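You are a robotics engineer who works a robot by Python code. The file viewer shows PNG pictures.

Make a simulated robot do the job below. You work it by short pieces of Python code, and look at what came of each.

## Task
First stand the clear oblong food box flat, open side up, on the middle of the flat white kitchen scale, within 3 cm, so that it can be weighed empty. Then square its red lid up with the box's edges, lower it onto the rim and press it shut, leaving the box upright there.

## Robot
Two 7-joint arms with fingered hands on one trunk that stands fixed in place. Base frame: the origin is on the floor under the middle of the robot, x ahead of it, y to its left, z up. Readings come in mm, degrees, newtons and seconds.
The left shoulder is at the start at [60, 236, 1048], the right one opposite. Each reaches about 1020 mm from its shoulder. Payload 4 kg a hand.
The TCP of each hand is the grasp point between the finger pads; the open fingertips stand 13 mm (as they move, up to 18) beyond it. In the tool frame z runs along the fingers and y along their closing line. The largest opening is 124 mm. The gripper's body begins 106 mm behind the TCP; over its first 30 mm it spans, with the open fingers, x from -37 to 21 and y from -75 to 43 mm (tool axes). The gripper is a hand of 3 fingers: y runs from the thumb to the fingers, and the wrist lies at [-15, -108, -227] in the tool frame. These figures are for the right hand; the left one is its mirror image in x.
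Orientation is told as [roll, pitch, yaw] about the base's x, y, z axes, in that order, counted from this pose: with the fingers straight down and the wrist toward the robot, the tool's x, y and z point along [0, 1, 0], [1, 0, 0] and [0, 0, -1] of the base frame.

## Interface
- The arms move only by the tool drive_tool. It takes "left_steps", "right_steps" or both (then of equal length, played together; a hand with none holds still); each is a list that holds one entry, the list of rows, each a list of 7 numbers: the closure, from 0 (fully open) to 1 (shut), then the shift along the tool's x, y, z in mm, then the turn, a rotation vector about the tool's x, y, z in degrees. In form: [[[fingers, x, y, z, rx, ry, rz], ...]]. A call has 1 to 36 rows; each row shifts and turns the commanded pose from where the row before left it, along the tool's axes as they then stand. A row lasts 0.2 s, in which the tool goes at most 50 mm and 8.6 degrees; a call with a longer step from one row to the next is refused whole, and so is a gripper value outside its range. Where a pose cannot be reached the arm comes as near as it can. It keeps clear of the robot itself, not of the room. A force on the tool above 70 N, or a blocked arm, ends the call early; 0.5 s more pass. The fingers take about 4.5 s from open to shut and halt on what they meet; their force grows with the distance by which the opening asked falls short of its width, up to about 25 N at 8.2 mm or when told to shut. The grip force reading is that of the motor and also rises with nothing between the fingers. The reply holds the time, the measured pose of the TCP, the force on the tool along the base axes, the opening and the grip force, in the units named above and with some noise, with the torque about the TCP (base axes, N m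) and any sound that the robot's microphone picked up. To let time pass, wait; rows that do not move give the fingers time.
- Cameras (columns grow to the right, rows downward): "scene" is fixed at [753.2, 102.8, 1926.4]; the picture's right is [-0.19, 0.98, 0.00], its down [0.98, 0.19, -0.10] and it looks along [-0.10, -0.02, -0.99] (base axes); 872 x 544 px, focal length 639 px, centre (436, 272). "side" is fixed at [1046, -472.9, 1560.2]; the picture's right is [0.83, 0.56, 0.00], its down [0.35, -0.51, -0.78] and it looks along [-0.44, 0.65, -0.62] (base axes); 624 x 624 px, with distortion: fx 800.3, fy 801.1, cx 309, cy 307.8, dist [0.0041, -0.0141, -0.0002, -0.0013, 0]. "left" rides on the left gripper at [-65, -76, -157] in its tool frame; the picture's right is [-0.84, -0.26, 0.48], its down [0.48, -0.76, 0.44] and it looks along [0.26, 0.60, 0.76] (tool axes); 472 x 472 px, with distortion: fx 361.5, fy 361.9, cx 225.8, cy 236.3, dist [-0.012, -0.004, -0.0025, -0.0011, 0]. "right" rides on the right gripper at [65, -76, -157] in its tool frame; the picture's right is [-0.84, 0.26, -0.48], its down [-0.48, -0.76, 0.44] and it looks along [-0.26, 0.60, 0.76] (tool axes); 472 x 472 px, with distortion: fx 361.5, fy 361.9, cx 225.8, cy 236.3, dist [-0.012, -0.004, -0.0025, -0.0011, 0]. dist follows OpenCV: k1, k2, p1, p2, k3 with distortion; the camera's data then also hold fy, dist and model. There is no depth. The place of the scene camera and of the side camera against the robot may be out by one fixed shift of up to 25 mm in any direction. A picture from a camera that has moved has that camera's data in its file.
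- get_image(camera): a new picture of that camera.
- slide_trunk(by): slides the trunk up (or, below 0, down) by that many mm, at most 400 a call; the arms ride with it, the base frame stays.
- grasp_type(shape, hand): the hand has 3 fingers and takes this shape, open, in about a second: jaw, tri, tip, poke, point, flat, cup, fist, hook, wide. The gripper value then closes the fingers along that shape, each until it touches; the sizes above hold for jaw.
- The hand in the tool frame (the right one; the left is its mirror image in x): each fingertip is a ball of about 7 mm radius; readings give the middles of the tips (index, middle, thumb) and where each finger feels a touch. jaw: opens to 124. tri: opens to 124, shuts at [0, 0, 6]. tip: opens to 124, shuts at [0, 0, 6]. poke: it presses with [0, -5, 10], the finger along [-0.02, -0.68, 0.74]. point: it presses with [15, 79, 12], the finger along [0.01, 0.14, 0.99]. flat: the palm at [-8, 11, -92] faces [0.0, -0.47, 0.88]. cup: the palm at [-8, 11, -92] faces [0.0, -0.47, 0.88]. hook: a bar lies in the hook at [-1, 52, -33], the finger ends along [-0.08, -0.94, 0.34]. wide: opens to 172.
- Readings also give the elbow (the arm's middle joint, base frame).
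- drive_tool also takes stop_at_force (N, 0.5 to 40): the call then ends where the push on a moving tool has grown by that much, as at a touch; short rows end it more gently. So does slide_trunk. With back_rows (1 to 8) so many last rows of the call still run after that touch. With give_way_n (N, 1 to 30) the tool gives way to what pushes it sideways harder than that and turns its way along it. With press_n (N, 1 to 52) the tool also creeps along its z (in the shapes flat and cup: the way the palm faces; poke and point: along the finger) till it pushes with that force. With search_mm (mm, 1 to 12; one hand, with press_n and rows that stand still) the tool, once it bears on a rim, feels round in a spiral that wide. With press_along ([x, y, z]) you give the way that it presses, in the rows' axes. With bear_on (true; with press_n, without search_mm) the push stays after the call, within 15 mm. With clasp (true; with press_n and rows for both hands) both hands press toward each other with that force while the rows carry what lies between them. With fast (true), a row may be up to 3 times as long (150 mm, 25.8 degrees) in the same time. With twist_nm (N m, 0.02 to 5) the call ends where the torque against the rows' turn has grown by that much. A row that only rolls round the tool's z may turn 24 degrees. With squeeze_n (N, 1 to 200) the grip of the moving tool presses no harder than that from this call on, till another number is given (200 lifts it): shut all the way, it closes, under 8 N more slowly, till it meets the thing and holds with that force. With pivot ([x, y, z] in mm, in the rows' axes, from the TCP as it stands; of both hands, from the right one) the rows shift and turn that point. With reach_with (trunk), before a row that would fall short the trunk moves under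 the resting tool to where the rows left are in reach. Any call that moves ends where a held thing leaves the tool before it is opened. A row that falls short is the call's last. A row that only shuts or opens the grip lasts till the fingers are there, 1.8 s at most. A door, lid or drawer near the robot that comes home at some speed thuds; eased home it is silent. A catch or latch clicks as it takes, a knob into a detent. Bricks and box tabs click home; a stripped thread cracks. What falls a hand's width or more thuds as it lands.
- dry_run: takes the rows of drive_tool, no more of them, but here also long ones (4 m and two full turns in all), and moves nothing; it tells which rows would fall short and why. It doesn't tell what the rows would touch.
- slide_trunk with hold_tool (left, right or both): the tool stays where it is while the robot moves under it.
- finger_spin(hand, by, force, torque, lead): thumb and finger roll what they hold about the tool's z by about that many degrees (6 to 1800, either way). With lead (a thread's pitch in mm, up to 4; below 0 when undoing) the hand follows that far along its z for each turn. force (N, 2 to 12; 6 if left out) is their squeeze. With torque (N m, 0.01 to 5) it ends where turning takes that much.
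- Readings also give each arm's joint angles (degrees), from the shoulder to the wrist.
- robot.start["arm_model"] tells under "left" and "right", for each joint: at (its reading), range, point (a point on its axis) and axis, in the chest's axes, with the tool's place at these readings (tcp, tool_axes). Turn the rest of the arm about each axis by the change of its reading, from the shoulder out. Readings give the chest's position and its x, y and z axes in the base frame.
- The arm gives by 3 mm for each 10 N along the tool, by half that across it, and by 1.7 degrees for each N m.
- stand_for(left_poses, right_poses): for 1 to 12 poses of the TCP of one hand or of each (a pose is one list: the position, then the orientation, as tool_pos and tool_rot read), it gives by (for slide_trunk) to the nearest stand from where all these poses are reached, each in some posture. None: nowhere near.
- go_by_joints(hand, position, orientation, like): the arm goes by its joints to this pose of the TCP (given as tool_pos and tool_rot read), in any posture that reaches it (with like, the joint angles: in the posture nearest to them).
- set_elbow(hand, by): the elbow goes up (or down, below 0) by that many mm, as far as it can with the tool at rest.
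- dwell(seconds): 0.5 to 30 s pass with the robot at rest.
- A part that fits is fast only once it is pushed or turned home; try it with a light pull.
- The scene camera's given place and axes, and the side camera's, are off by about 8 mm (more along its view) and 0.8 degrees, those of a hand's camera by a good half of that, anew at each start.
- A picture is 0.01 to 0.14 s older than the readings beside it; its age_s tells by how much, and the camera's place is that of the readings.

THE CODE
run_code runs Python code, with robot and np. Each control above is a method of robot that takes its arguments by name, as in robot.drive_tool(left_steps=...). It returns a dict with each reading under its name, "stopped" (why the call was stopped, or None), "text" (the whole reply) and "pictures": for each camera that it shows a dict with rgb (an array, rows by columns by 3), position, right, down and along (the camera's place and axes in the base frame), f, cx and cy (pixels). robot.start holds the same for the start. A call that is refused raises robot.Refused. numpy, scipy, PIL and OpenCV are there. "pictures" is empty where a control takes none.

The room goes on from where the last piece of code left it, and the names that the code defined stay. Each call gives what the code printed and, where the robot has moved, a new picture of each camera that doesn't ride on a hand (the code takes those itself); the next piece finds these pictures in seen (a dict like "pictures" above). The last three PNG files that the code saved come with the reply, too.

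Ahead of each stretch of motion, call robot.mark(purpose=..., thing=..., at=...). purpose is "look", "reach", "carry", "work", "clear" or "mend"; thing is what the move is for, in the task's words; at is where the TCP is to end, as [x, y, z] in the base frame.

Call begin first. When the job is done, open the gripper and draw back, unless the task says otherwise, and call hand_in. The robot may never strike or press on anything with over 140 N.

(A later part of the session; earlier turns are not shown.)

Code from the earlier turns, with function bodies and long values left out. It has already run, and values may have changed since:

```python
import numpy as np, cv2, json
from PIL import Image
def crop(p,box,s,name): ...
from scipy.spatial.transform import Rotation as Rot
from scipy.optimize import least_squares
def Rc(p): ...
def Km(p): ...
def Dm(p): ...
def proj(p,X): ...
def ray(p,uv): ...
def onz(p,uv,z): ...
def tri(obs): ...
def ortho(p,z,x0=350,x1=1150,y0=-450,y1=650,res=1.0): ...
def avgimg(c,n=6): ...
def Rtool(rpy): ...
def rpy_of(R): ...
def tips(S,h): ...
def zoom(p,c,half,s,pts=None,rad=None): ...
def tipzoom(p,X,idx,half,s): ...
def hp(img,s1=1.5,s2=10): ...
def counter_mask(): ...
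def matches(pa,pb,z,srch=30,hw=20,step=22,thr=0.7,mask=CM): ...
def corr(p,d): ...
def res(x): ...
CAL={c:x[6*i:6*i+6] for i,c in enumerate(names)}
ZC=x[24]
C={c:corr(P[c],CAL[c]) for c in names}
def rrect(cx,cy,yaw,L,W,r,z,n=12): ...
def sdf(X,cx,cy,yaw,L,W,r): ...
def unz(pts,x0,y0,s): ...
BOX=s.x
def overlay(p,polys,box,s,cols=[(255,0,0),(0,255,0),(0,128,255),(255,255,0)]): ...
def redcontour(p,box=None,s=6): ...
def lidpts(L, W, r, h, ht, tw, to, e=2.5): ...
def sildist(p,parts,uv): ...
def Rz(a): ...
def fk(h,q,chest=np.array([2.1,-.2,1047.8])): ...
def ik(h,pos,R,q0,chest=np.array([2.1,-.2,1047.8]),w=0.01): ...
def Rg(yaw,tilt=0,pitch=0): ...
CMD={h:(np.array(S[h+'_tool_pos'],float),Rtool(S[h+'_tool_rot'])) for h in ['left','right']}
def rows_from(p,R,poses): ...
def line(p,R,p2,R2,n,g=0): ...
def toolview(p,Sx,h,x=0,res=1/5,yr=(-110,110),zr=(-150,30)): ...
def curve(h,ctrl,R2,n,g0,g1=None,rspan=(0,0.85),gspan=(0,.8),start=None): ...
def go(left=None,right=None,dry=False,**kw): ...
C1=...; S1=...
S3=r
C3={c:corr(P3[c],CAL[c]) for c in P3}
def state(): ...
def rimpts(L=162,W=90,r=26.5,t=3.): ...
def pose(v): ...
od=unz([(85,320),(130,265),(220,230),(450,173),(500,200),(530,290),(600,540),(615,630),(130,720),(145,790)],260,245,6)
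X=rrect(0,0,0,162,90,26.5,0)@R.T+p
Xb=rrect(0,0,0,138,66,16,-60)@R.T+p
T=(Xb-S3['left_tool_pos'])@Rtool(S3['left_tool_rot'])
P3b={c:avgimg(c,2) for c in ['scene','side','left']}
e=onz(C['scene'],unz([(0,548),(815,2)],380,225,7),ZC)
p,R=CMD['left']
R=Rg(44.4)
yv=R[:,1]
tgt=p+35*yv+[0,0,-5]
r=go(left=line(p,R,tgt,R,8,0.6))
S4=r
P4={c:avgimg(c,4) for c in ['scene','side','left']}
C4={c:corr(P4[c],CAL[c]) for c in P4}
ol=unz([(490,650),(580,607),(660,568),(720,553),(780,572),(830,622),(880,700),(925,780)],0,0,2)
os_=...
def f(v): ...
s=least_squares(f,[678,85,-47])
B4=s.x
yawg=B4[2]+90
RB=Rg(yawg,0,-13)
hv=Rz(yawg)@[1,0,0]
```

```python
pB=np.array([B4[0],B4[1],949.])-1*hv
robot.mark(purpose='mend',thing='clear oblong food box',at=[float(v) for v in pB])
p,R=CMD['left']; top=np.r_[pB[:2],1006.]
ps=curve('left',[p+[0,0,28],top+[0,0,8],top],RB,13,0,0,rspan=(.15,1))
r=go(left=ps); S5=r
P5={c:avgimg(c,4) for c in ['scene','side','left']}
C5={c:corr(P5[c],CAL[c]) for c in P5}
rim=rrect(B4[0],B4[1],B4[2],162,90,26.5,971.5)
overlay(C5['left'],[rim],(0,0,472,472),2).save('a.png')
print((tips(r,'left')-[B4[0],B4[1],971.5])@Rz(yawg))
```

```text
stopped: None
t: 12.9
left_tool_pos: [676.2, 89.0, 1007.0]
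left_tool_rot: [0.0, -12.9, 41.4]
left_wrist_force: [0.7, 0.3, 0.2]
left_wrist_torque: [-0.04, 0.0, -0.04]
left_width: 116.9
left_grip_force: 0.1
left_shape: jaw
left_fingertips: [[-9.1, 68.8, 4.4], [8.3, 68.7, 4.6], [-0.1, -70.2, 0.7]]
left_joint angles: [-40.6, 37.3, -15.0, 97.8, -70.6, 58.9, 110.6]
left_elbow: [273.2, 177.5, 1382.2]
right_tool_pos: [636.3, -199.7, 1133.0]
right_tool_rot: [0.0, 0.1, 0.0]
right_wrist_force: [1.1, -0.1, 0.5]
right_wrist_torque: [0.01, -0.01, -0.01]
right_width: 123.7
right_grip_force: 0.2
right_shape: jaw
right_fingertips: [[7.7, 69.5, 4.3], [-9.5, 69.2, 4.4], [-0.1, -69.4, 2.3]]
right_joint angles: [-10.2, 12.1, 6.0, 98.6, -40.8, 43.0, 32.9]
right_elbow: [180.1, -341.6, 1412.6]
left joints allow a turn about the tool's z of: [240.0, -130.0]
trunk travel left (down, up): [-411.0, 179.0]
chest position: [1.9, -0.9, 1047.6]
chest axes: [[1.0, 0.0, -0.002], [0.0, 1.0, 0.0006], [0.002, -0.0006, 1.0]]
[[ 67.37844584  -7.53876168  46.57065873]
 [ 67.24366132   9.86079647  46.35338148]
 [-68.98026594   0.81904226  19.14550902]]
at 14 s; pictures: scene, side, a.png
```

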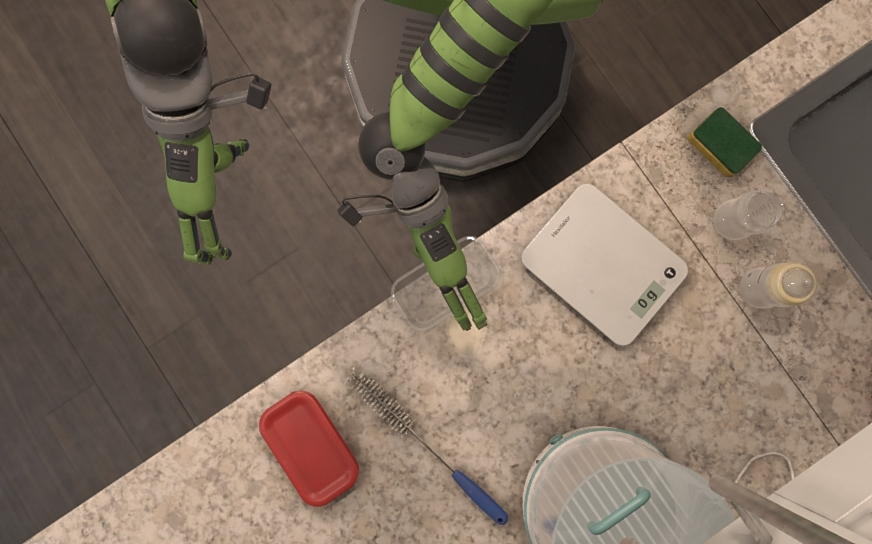

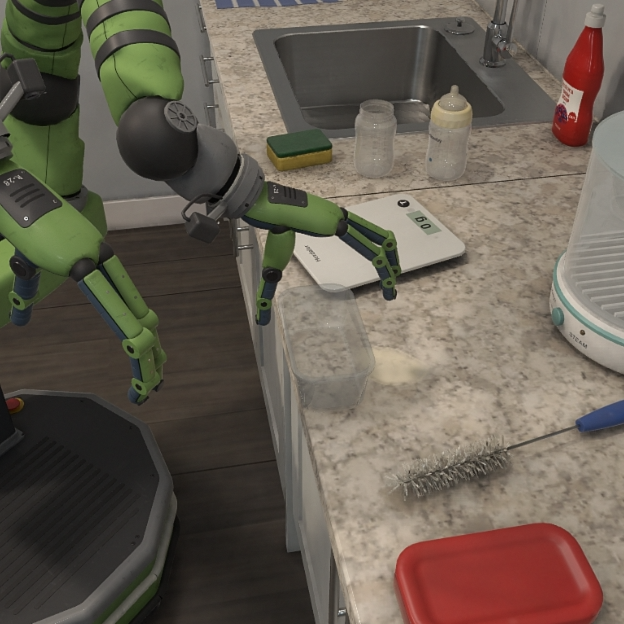

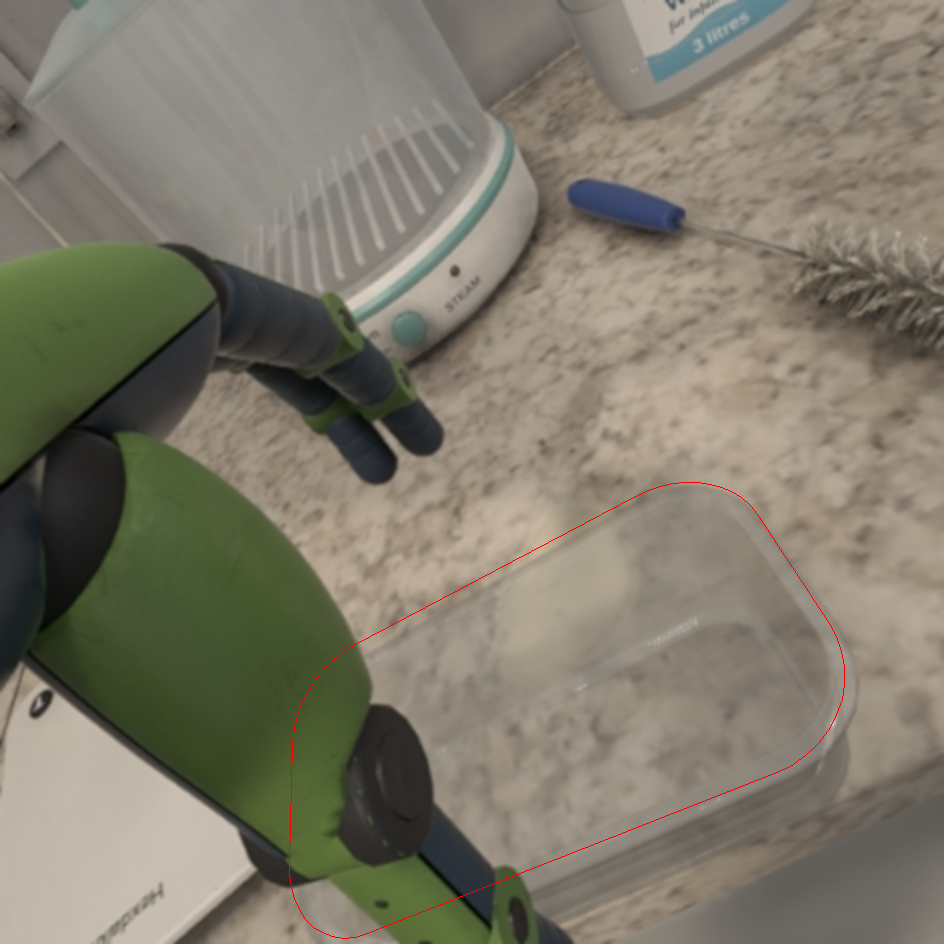

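```python
robot.mark(purpose='mend',thing='clear oblong food box',at=[float(v) for v in pB])
ps=curve('left',[pB],RB,6,0,0)+[(0.5,pB,RB)]
r=go(left=ps,squeeze_n=8); S6=r
P6={c:avgimg(c,4) for c in ['scene','side','left']}
C6={c:corr(P6[c],CAL[c]) for c in P6}
overlay(C6['left'],[rim],(0,0,472,472),2).save('a.png')
overlay(C6['side'],[rim],(240,255,410,425),6).save('b.png')
print((tips(r,'left')-[B4[0],B4[1],971.5])@Rz(yawg))
```

```text
stopped: None
t: 17.8
left_tool_pos: [676.5, 87.7, 949.4]
left_tool_rot: [0.1, -12.9, 41.4]
left_wrist_force: [-0.3, 0.1, 0.0]
left_wrist_torque: [0.03, 0.06, -0.02]
left_width: 93.1
left_grip_force: 8.0
left_shape: jaw
left_fingertips: [[-8.3, 55.6, 5.2], [8.5, 51.9, 4.8], [-0.1, -59.0, 2.1]]
left_touch: [[-9.2, 55.0, -3.8], [9.0, 51.1, 0.5], [-3.0, -33.7, -27.5]]
left_joint angles: [-40.0, 41.7, -16.4, 100.6, -74.0, 54.9, 117.9]
left_elbow: [292.2, 161.4, 1364.0]
right_tool_pos: [636.2, -199.7, 1133.0]
right_tool_rot: [0.0, 0.1, 0.0]
right_wrist_force: [-0.3, 0.0, 0.0]
right_wrist_torque: [0.02, -0.01, -0.02]
right_width: 123.7
right_grip_force: 0.1
right_shape: jaw
right_fingertips: [[7.7, 69.5, 4.3], [-9.5, 69.2, 4.4], [-0.1, -69.4, 2.3]]
right_joint angles: [-10.2, 12.1, 6.0, 98.6, -40.8, 43.0, 32.9]
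right_elbow: [180.1, -341.6, 1412.6]
left joints allow a turn about the tool's z of: [60.0, -140.0]
trunk travel left (down, up): [-411.0, 179.0]
chest position: [1.9, -1.0, 1047.6]
chest axes: [[1.0, 0.0, -0.002], [0.0, 1.0, 0.0006], [0.002, -0.0006, 1.0]]
[[ 54.06062277  -7.9659468  -14.77016465]
 [ 50.27907205   8.81570346 -15.17770472]
 [-58.37963136  -0.30091073 -37.31892236]]
at 18 s; pictures: scene, side, a.png, b.png
```

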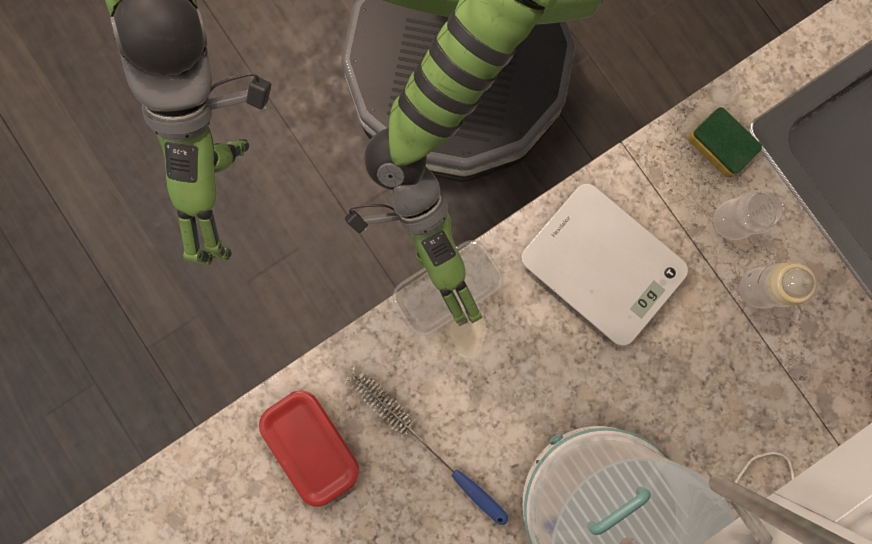

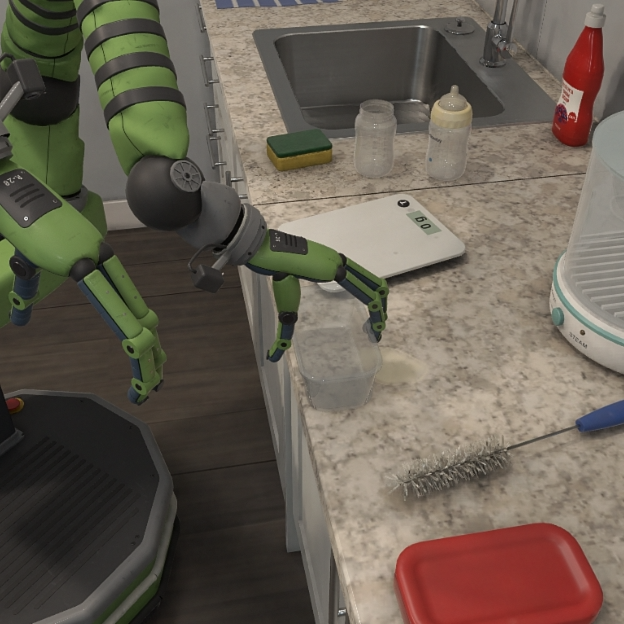

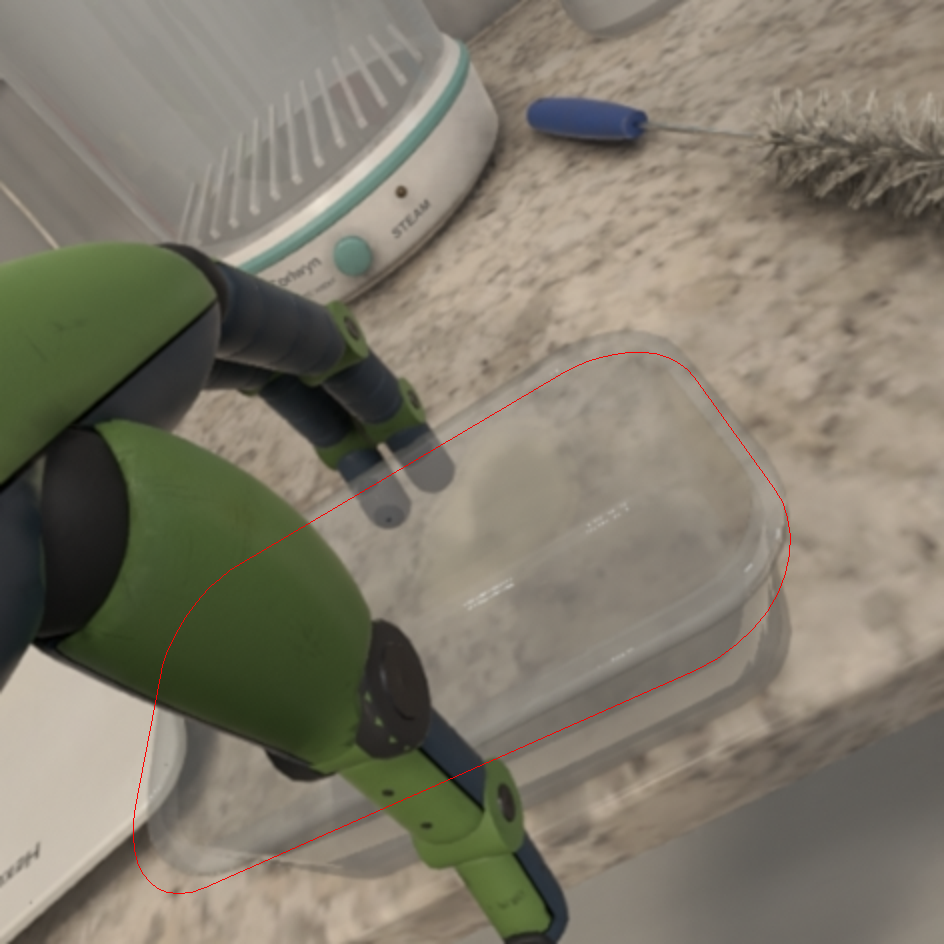

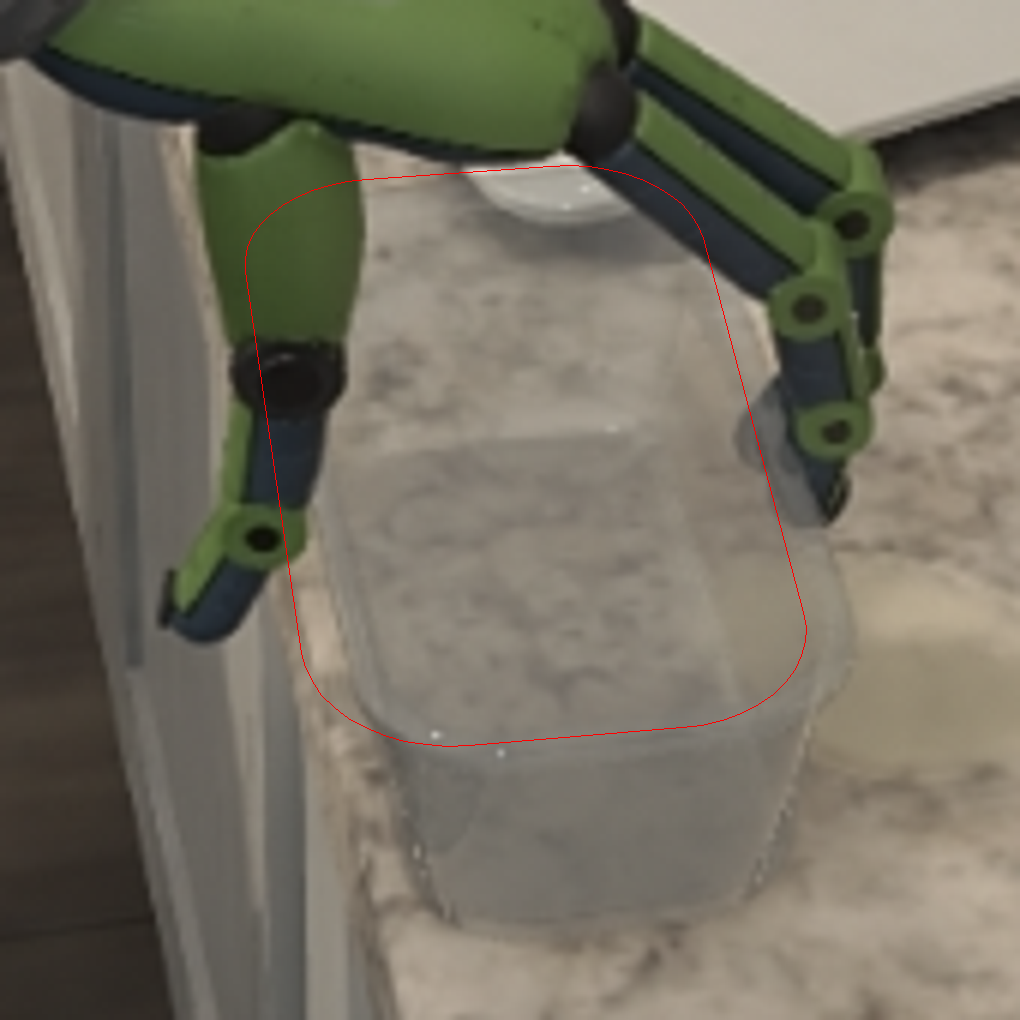

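```python
robot.mark(purpose='carry',thing='clear oblong food box',at=[590.,330.,968.])
p,R=CMD['left']
r=go(left=[(0.5,p+[0,0,d],R) for d in (3,8,15,24)]); S7=r
P7={c:avgimg(c,4) for c in ['scene','side','left']}
C7={c:corr(P7[c],CAL[c]) for c in P7}
rim7=rim+8*hv+[0,0,24]
overlay(C7['left'],[rim7],(0,0,472,472),2).save('a.png')
overlay(C7['side'],[rim7],(240,235,410,405),6).save('b.png')
overlay(C7['scene'],[rim7],(370,215,520,355),6).save('c.png')
```

```text
stopped: None
t: 19.1
left_tool_pos: [676.7, 88.3, 973.7]
left_tool_rot: [0.1, -12.9, 41.4]
left_wrist_force: [-0.4, -0.2, -0.9]
left_wrist_torque: [-0.02, 0.04, 0.01]
left_width: 89.6
left_grip_force: 8.2
left_shape: jaw
left_fingertips: [[-8.0, 50.8, 5.0], [9.3, 49.2, 5.3], [0.3, -54.2, 5.4]]
left_touch: [[-8.3, 46.4, 3.9], [8.9, 44.5, 5.0], [-2.3, -41.0, -10.3]]
left_joint angles: [-40.4, 39.7, -16.0, 99.6, -72.5, 56.5, 114.7]
left_elbow: [283.3, 168.9, 1372.6]
right_tool_pos: [636.2, -199.6, 1133.1]
right_tool_rot: [0.0, 0.1, 0.0]
right_wrist_force: [1.4, 0.3, -0.6]
right_wrist_torque: [0.0, 0.04, -0.01]
right_width: 123.7
right_grip_force: 0.1
right_shape: jaw
right_fingertips: [[7.7, 69.5, 4.3], [-9.5, 69.2, 4.4], [-0.1, -69.4, 2.3]]
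right_joint angles: [-10.2, 12.1, 6.0, 98.6, -40.8, 43.0, 32.9]
right_elbow: [180.1, -341.6, 1412.6]
left joints allow a turn about the tool's z of: [60.0, -130.0]
trunk travel left (down, up): [-411.0, 179.0]
chest position: [1.9, -0.9, 1047.6]
chest axes: [[1.0, 0.0, -0.002], [0.0, 1.0, 0.0006], [0.002, -0.0006, 1.0]]
at 19 s; pictures: scene, side, a.png, b.png, c.png
```

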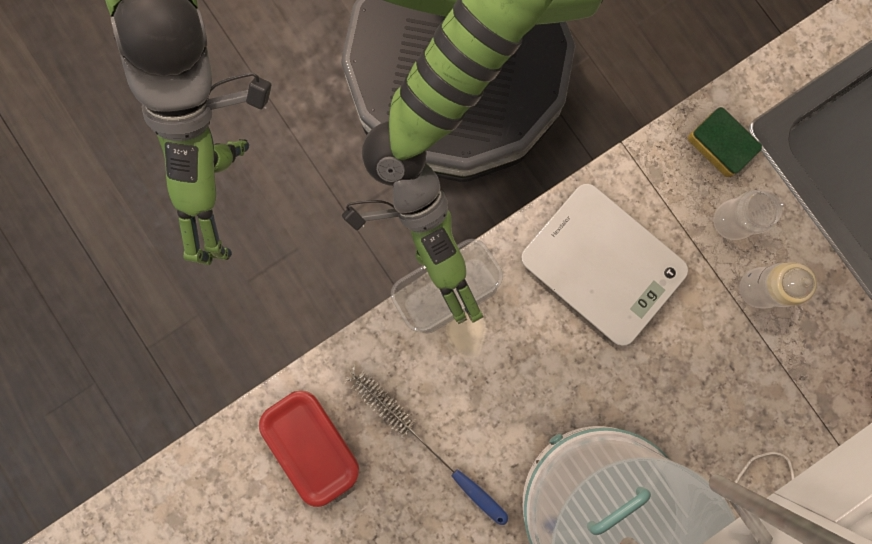

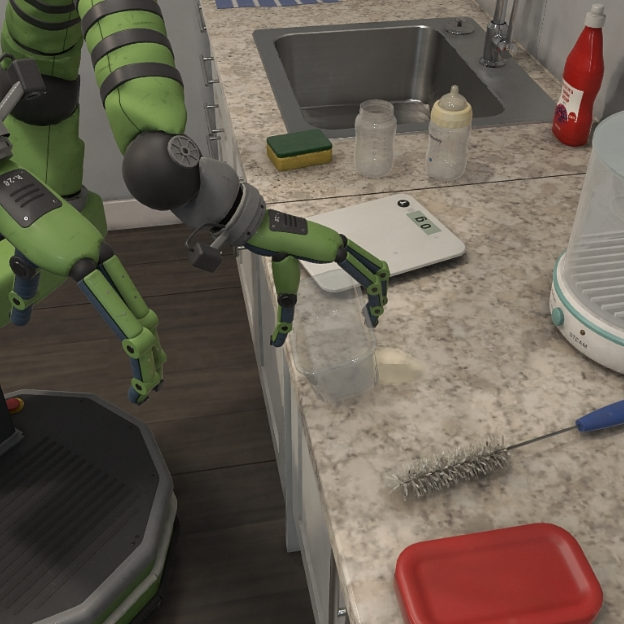

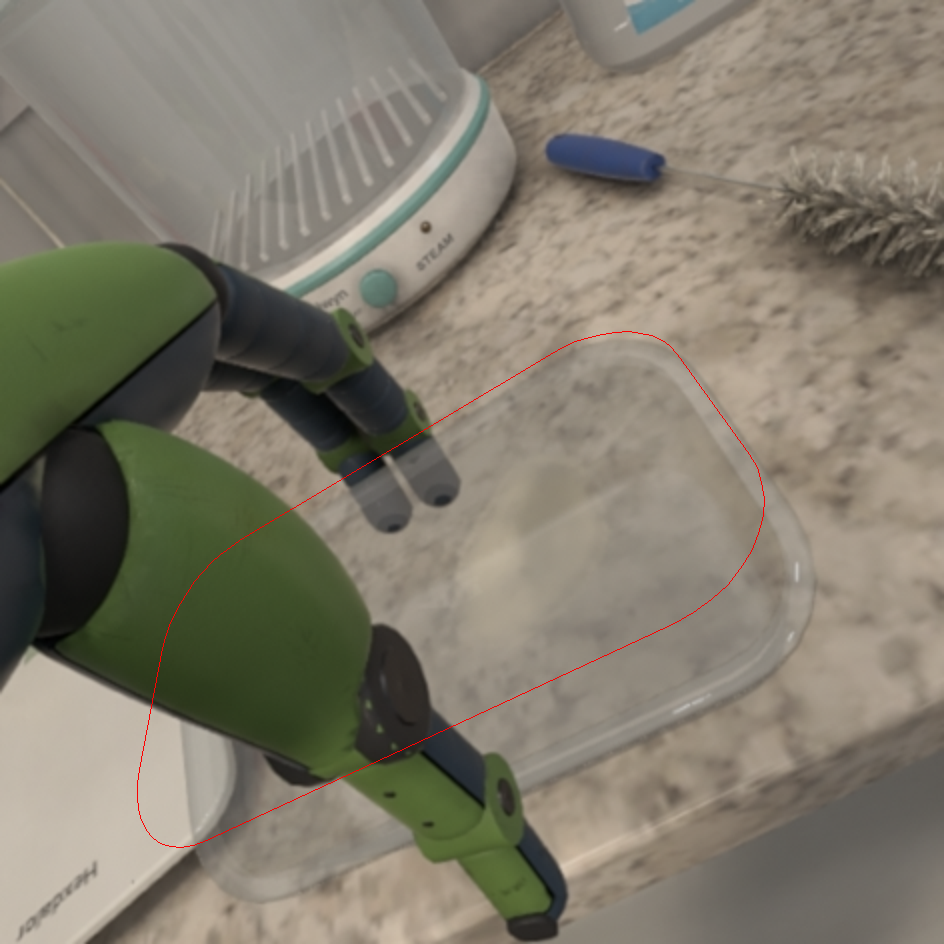

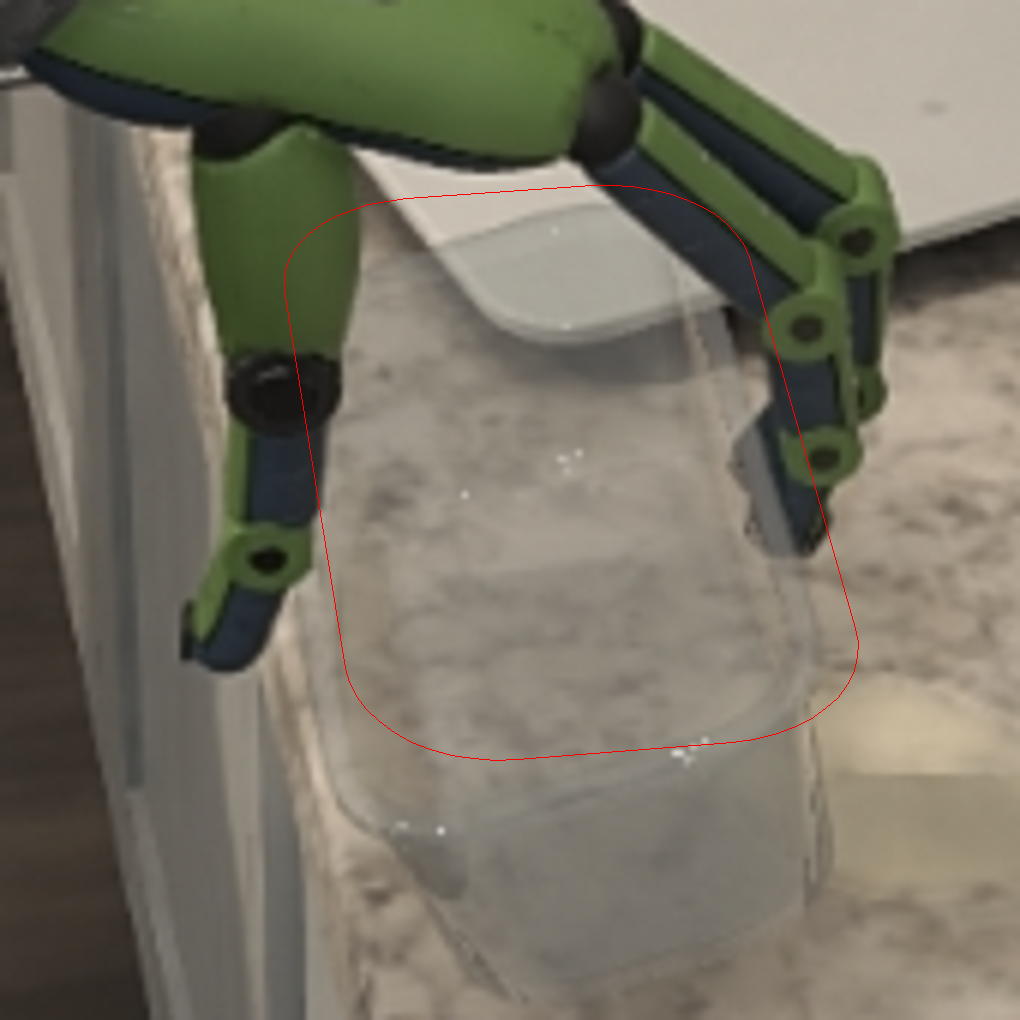

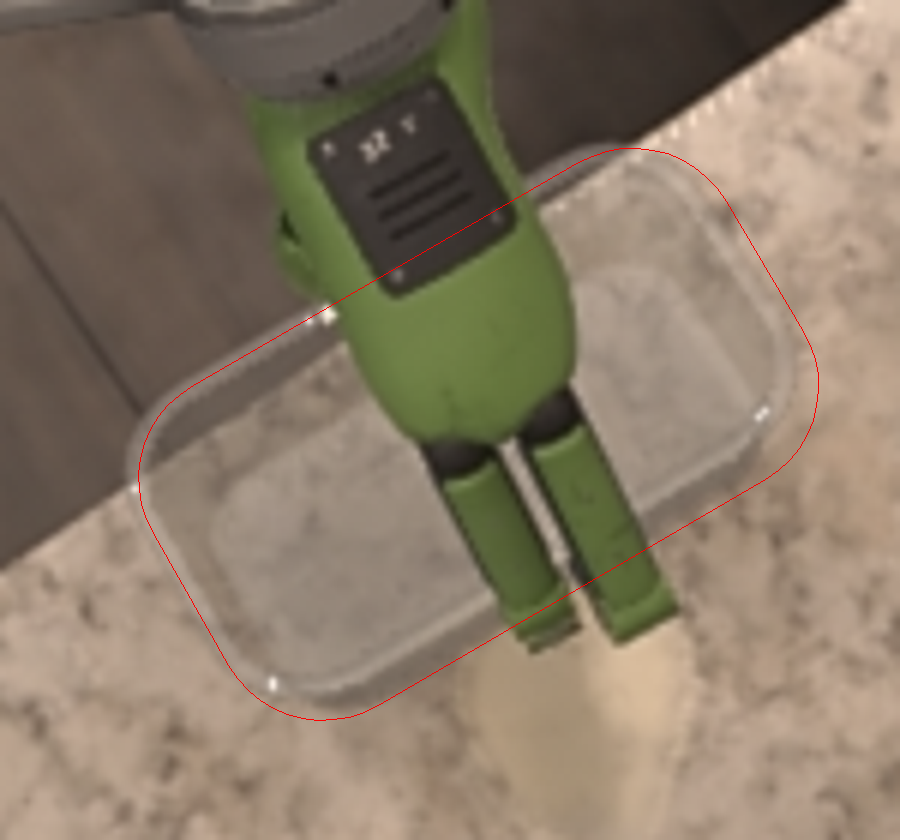

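```python
ol=unz([(440,428),(500,392),(570,350),(630,334),(680,355),(730,425),(790,510),(815,580),(805,640),(760,685),(680,723),(560,775),(400,850),(320,888),(255,902),(210,875),(190,820),(182,740)],0,0,2)
os_=unz([(125,470),(140,415),(185,378),(250,340),(135,520),(180,600),(235,678),(300,706),(380,678),(470,622),(650,520),(740,468),(785,410),(790,340),(750,260),(700,185),(650,150),(600,143),(540,168)],370,215,6)
od=unz([(432,247),(500,226),(560,208),(610,203),(320,720),(335,790)],240,235,6)
def f(v):
    p,R=pose(v); X=[rimpts()@R.T+p]
    return np.r_[sildist(C7['left'],X,ol)*.6,sildist(C7['scene'],X,os_),sildist(C7['side'],X,od)]
s=least_squares(f,[680,90,985,-47,13,0]);print(s.x.round(1),f(s.x).round(1)); B7=s.x
p,R=pose(s.x); X=rrect(0,0,0,162,90,26.5,0)@R.T+p; Xb=rrect(0,0,0,138,66,16,-60)@R.T+p
print('lowest',Xb[:,2].min(),ZC)
P7b={c:avgimg(c,2) for c in ['side','left']}
overlay(corr(P7b['left'],CAL['left']),[X,Xb],(0,0,472,472),2).save('a.png')
overlay(corr(P7b['side'],CAL['side']),[X,Xb],(240,245,410,425),6).save('b.png')
Image.fromarray(np.hstack([toolview(C6['side'],S6,'left',res=1/4,zr=(-130,60)),toolview(C7['side'],S7,'left',res=1/4,zr=(-130,60))])).save('c.png')
print(robot.dry_run(left_steps=[[[0.5,0,0,0,0,0,0]]])['text'],tips(S7,'left'))
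```

```text
[ 6.795e+02  8.730e+01  9.855e+02 -4.760e+01  1.750e+01 -1.000e-01] [ 0.5  0.3  0.3  1.7  0.4 -1.1 -0.8  0.2  1.6  0.7  0.7  0.1  0.8  1.3
  0.7  0.6  0.1 -0.3  0.2  1.   0.6  0.4  0.2  0.4  0.3  1.3  1.3  1.2
  2.4  2.8  1.   0.   0.6  0.8  0.2  0.3 -0.1  0.7  0.4  0.2 -0.  -0.9
 -1. ]
lowest 918.2602570098717 910.7894479816867
every row is in reach
left fingertips at the last pose, as now bent (base frame): [[719.0, 115.0, 980.0], [708.0, 128.0, 980.0], [637.0, 54.0, 956.0]] [[719.96826612 115.79267067 980.15369712]
 [707.4025376  127.77840485 979.53350114]
 [637.76967126  54.39080304 956.33665166]]
at 19 s; pictures: scene, side, a.png, b.png, c.png
```

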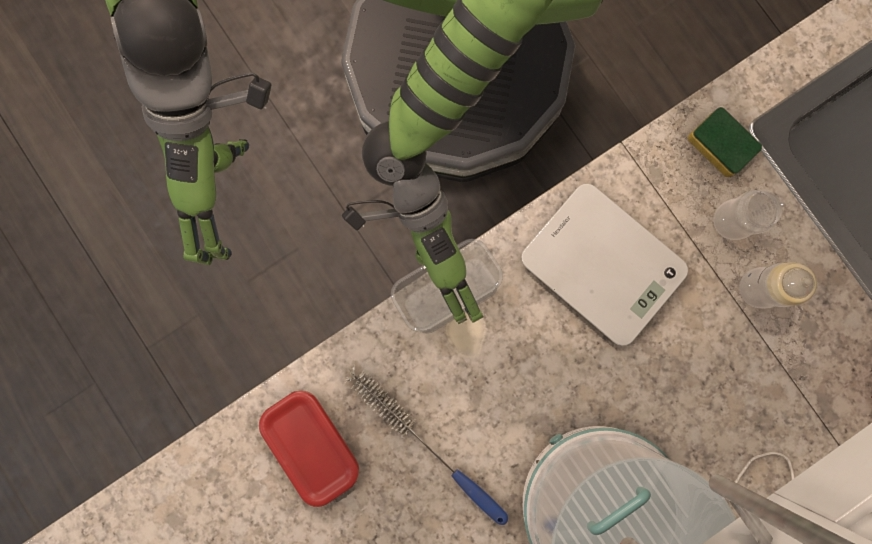

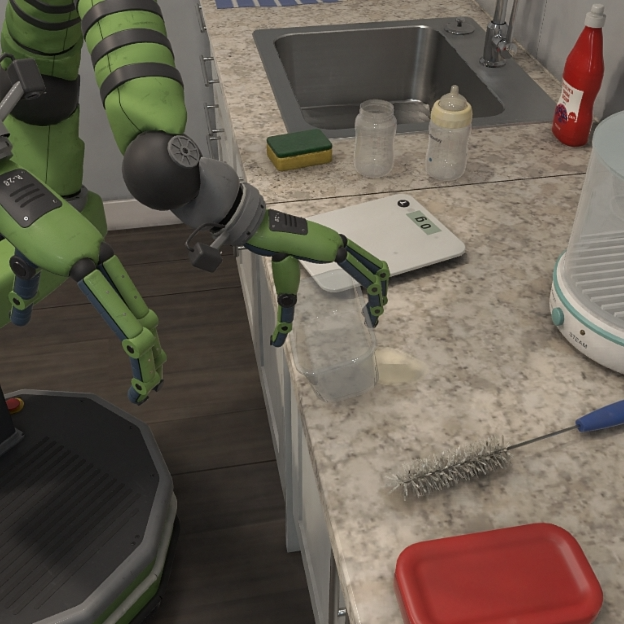

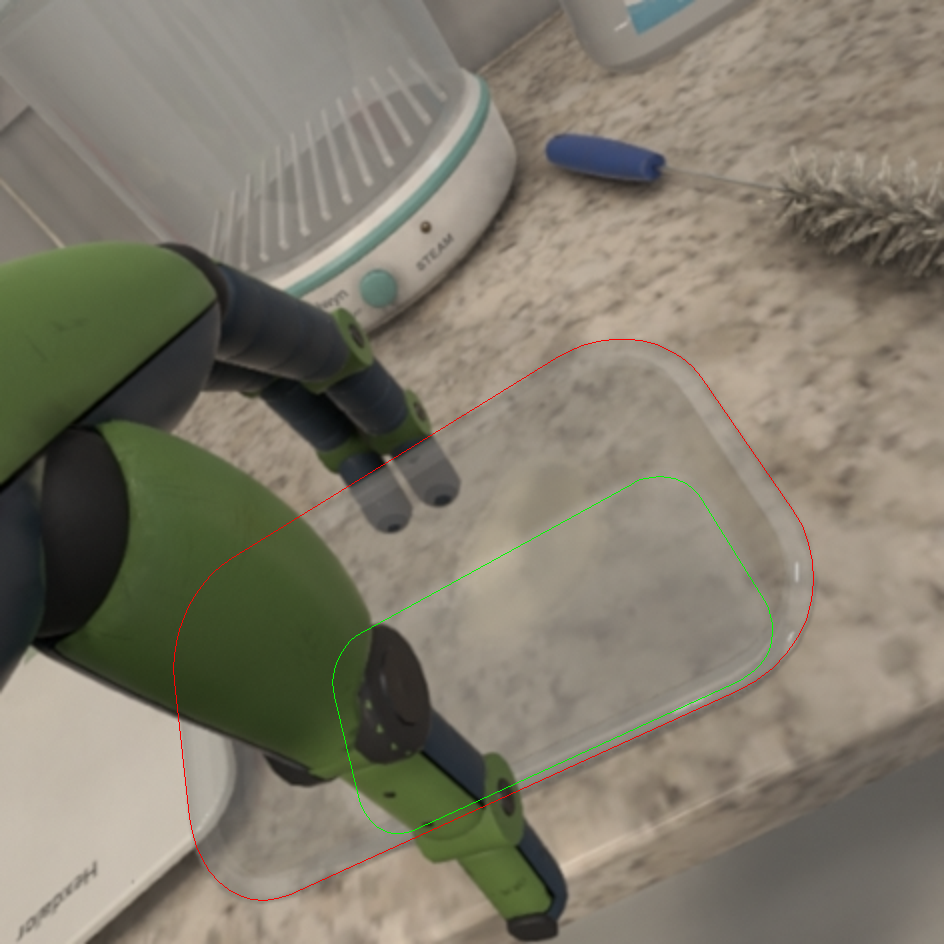

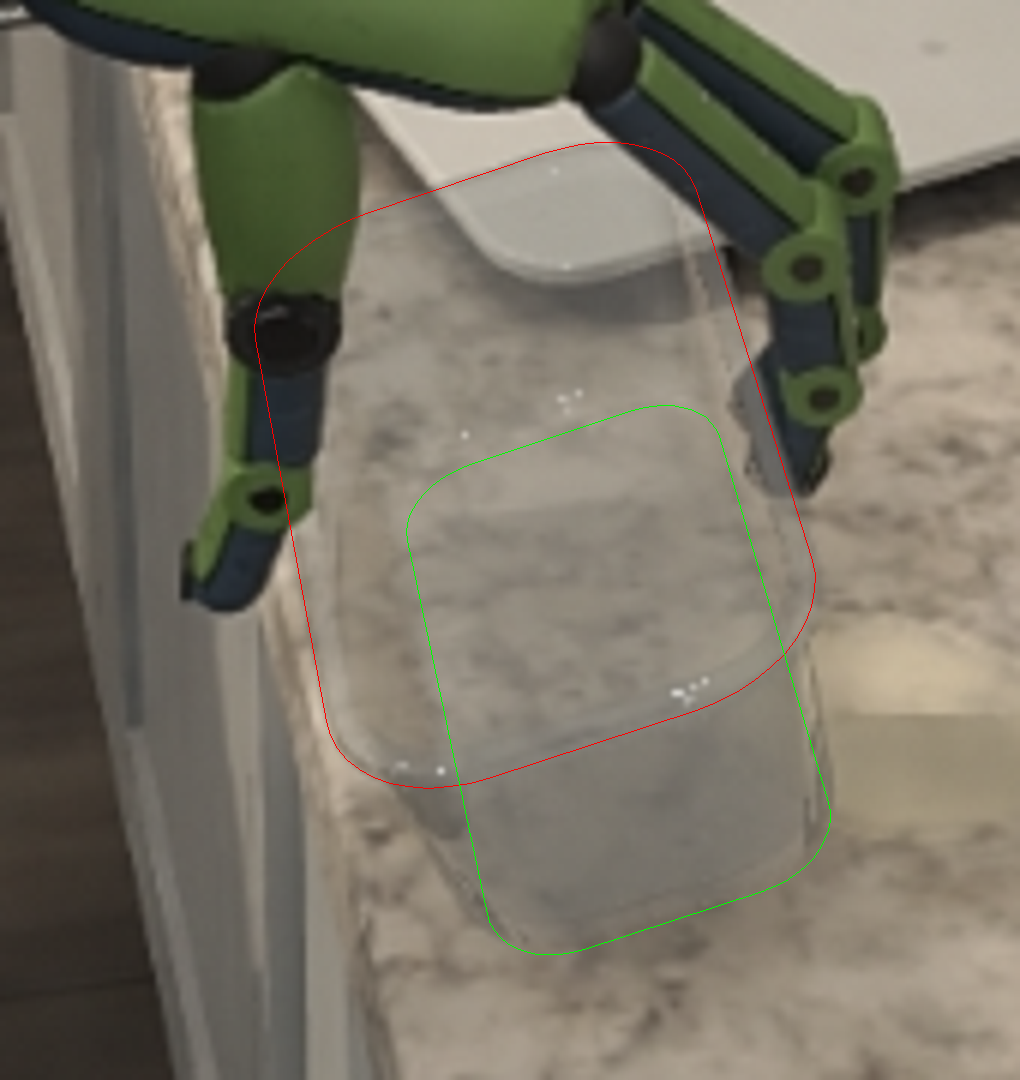

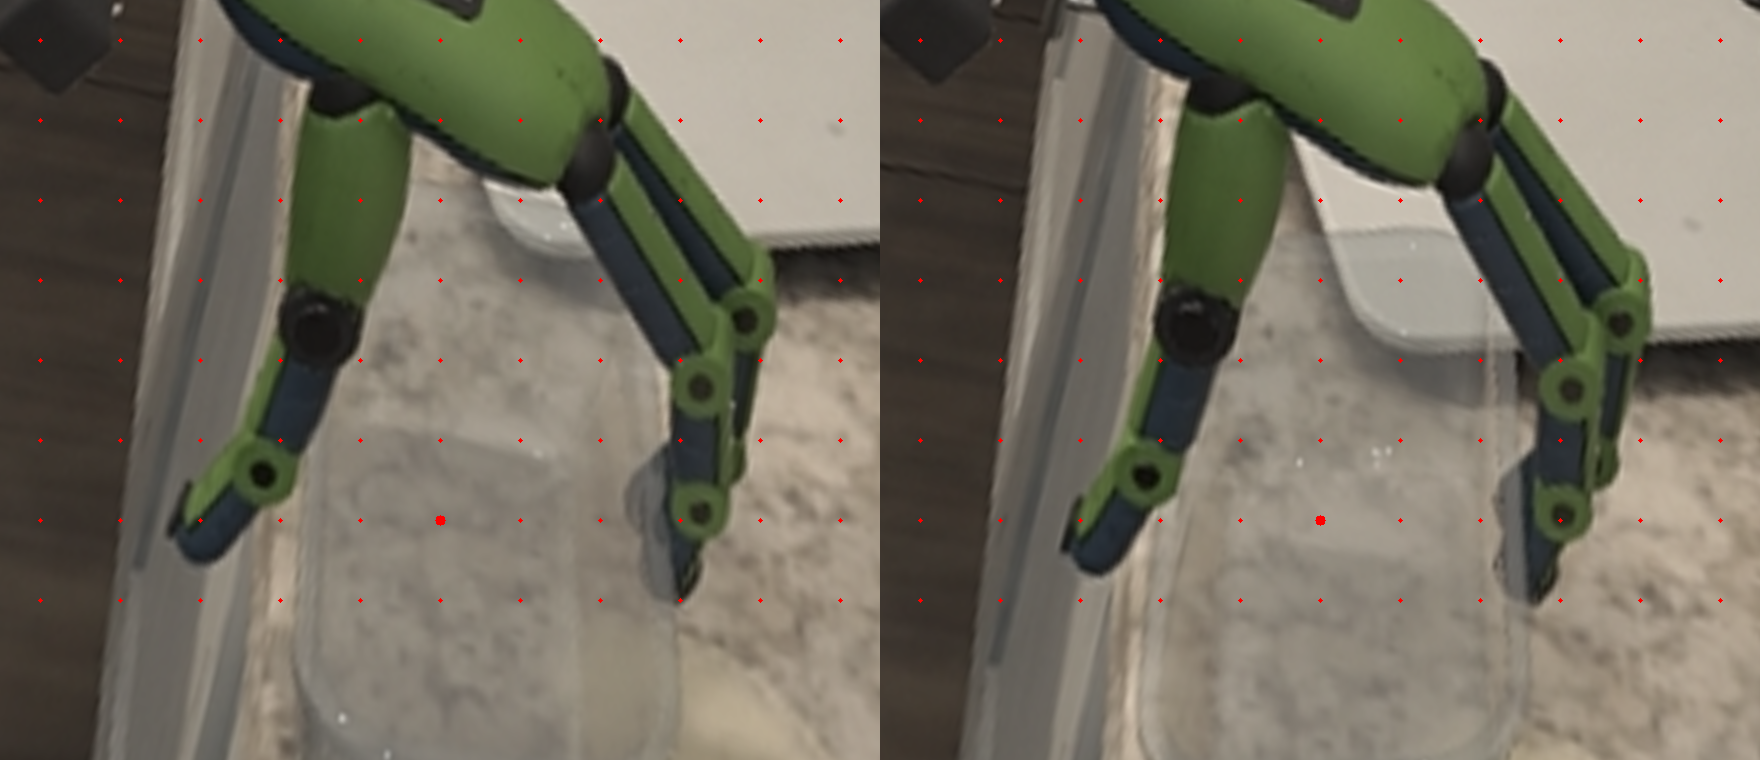

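```python
r=robot.dwell(seconds=2); print('\n'.join(l for l in r['text'].split('\n') if not l.startswith('right')))
P8={c:avgimg(c,4) for c in ['left']}
overlay(corr(P8['left'],CAL['left']),[X,Xb],(0,0,472,472),2).save('a.png')
```

```text
t: 21.1
left_tool_pos: [676.7, 88.2, 973.8]
left_tool_rot: [0.1, -12.9, 41.4]
left_wrist_force: [0.8, 0.5, -0.5]
left_mean force: [-0.13, -0.26, -0.89]
left_wrist_torque: [-0.02, 0.02, 0.02]
left_width: 89.6
left_grip_force: 8.2
left_shape: jaw
left_fingertips: [[-8.0, 50.8, 5.0], [9.3, 49.2, 5.3], [0.3, -54.2, 5.4]]
left_touch: [[-7.8, 45.9, 3.5], [8.8, 44.4, 4.7], [-2.3, -40.8, -10.2]]
left_joint angles: [-40.4, 39.7, -16.0, 99.6, -72.5, 56.5, 114.7]
left_elbow: [283.3, 168.9, 1372.6]
trunk travel left (down, up): [-411.0, 179.0]
chest position: [2.0, -0.9, 1047.6]
chest axes: [[1.0, 0.0, -0.0021], [0.0, 1.0, 0.0006], [0.0021, -0.0006, 1.0]]
at 21 s; pictures: scene, side, a.png
```

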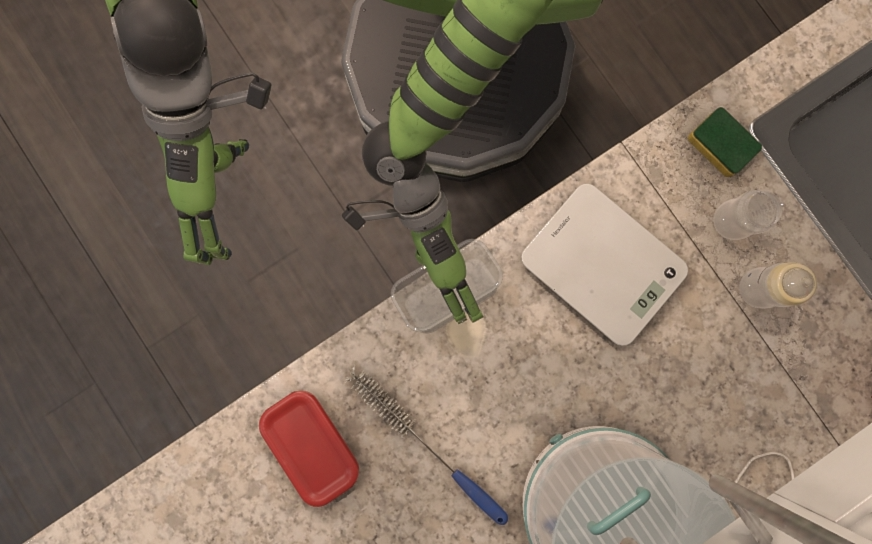

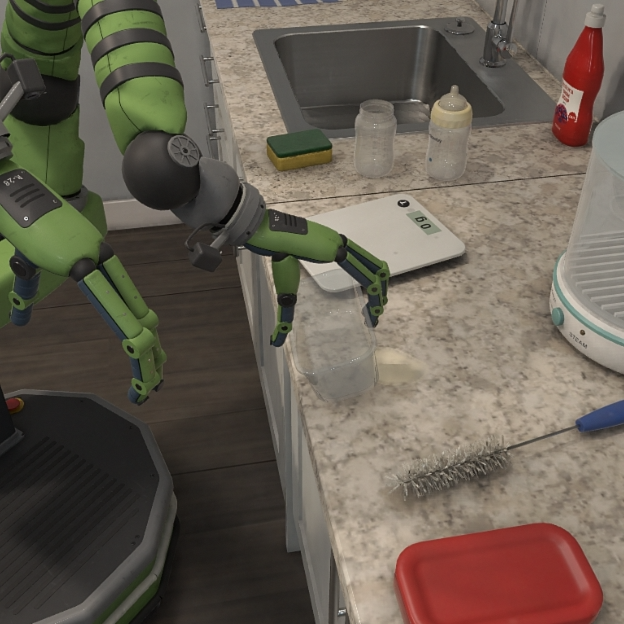

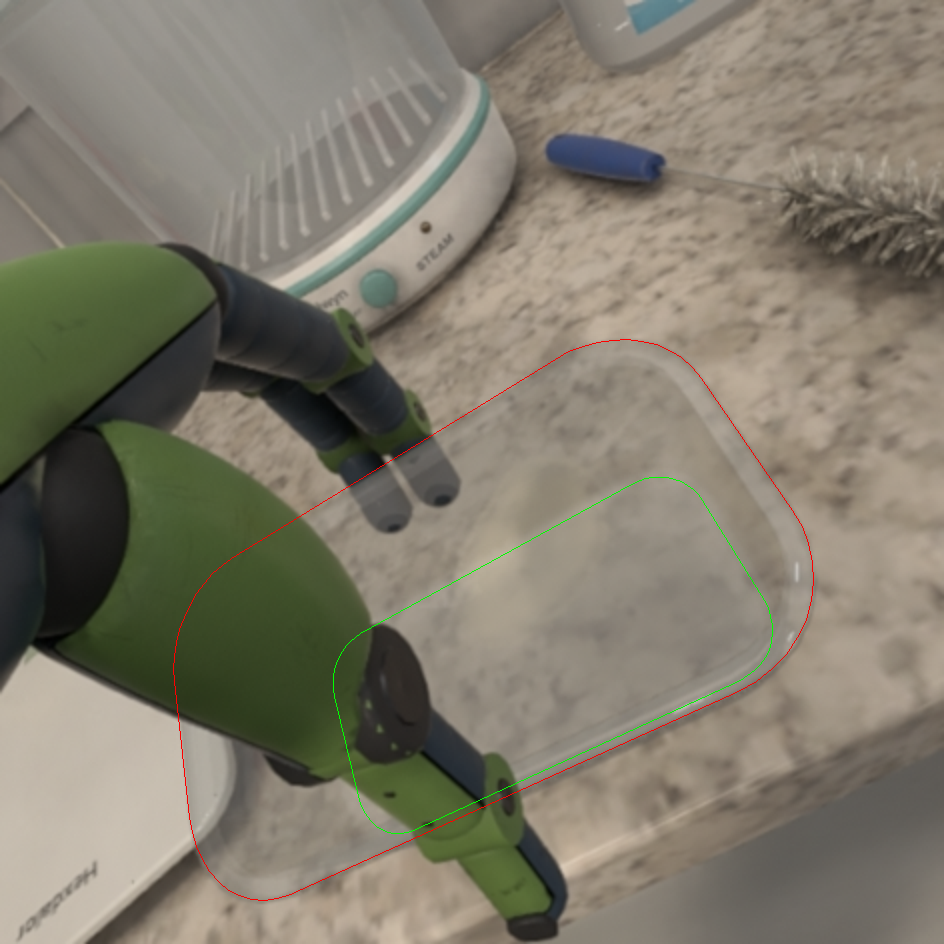

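```python
def meas(Sx,h): return np.array(Sx[h+'_tool_pos'],float),Rtool(Sx[h+'_tool_rot'])
pb,Rb=pose(B7); pt,Rt=CMD['left']
relp=Rb.T@(pt-pb); relR=Rb.T@Rt
end=np.array([596.5,325.7,1000.]); Rend=Rz(-120)
ob=curve('left',[[715,115,1035],[715,230,1030],[600,325,1045],end],Rend,20,.5,start=(pb,Rb),rspan=(0.03,.92))
ps=[(g,p+R@relp,R@relR) for g,p,R in ob]
for g,p,R in ob: print(p.round(),(rrect(0,0,0,138,66,16,-60)@R.T+p)[:,2].min().round(),((p[0]+p[1]-713)/1.414).round())
print(ps[-1][1],rpy_of(ps[-1][2]))
r=go(left=ps,dry=True)
if 'every row is in reach' in r['text']:
    robot.mark(purpose='carry',thing='clear oblong food box',at=[float(v) for v in ps[-1][1]-[0,0,10]])
    r=go(left=ps); S9=r
    P9={c:avgimg(c,4) for c in ['scene','side','left']}
    C9={c:corr(P9[c],CAL[c]) for c in P9}
    X=rrect(596.5,325.7,60,162,90,26.5,1000);Xb=rrect(596.5,325.7,60,138,66,16,940)
    overlay(C9['left'],[X,Xb],(0,0,472,472),2).save('a.png')
    overlay(C9['side'],[X,Xb],(270,140,470,310),5).save('b.png')
    overlay(C9['scene'],[X,Xb],(515,175,695,355),5).save('c.png')
```

```text
[682.  90. 989.] 922.0 42.0
[686.  94. 995.] 928.0 48.0
[ 691.  102. 1002.] 934.0 56.0
[ 695.  113. 1008.] 940.0 67.0
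[ 697.  127. 1014.] 946.0 79.0
[ 698.  143. 1019.] 951.0 90.0
[ 696.  161. 1023.] 955.0 102.0
[ 692.  180. 1026.] 959.0 112.0
[ 686.  199. 1029.] 961.0 122.0
[ 679.  217. 1030.] 963.0 130.0
[ 670.  236. 1031.] 965.0 136.0
[ 660.  253. 1031.] 966.0 141.0
[ 649.  269. 1030.] 966.0 145.0
[ 638.  284. 1029.] 966.0 147.0
[ 627.  296. 1026.] 964.0 149.0
[ 617.  307. 1023.] 962.0 149.0
[ 608.  316. 1018.] 958.0 149.0
[ 601.  322. 1012.] 952.0 149.0
[ 598.  325. 1005.] 945.0 148.0
[ 596.  326. 1000.] 940.0 148.0
[592.9913694  330.31093512 988.54619392] [ -0.24843042   4.53662005 -31.23957782]
left max step 20.7 5.7
every row is in reach
left fingertips at the last pose, as now bent (base frame): [[631.0, 298.0, 980.0], [639.0, 313.0, 980.0], [545.0, 359.0, 988.0]]
stopped: None
t: 25.5
left_tool_pos: [593.5, 332.4, 989.1]
left_tool_rot: [-0.4, 4.6, -31.2]
left_wrist_force: [0.1, 0.7, -0.7]
left_wrist_torque: [-0.01, 0.0, 0.03]
left_width: 88.5
left_grip_force: 7.7
left_shape: jaw
left_fingertips: [[-9.0, 49.1, 5.6], [9.3, 49.2, 5.3], [0.1, -55.9, 5.0]]
left_touch: [[-8.4, 44.9, 4.6], [8.4, 43.9, 5.1], [-2.1, -41.1, -9.7]]
left_joint angles: [32.1, 14.8, 25.2, 107.4, -6.5, 32.1, -40.4]
left_elbow: [183.3, 417.9, 1381.6]
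right_tool_pos: [636.1, -198.6, 1132.4]
right_tool_rot: [0.0, 0.1, 0.0]
right_wrist_force: [-0.2, -0.1, 0.3]
right_wrist_torque: [0.0, -0.03, 0.02]
right_width: 123.7
right_grip_force: 0.0
right_shape: jaw
right_fingertips: [[7.7, 69.5, 4.3], [-9.5, 69.2, 4.4], [-0.1, -69.4, 2.3]]
right_joint angles: [-10.2, 12.1, 6.0, 98.6, -40.8, 43.0, 32.9]
right_elbow: [177.7, -341.4, 1411.8]
left joints allow a turn about the tool's z of: [160.0, -20.0]
trunk travel left (down, up): [-411.0, 179.0]
chest position: [1.5, 0.9, 1047.4]
chest axes: [[1.0, 0.0, -0.0018], [0.0, 1.0, -0.0004], [0.0018, 0.0004, 1.0]]
at 26 s; pictures: scene, side, a.png, b.png, c.png
```

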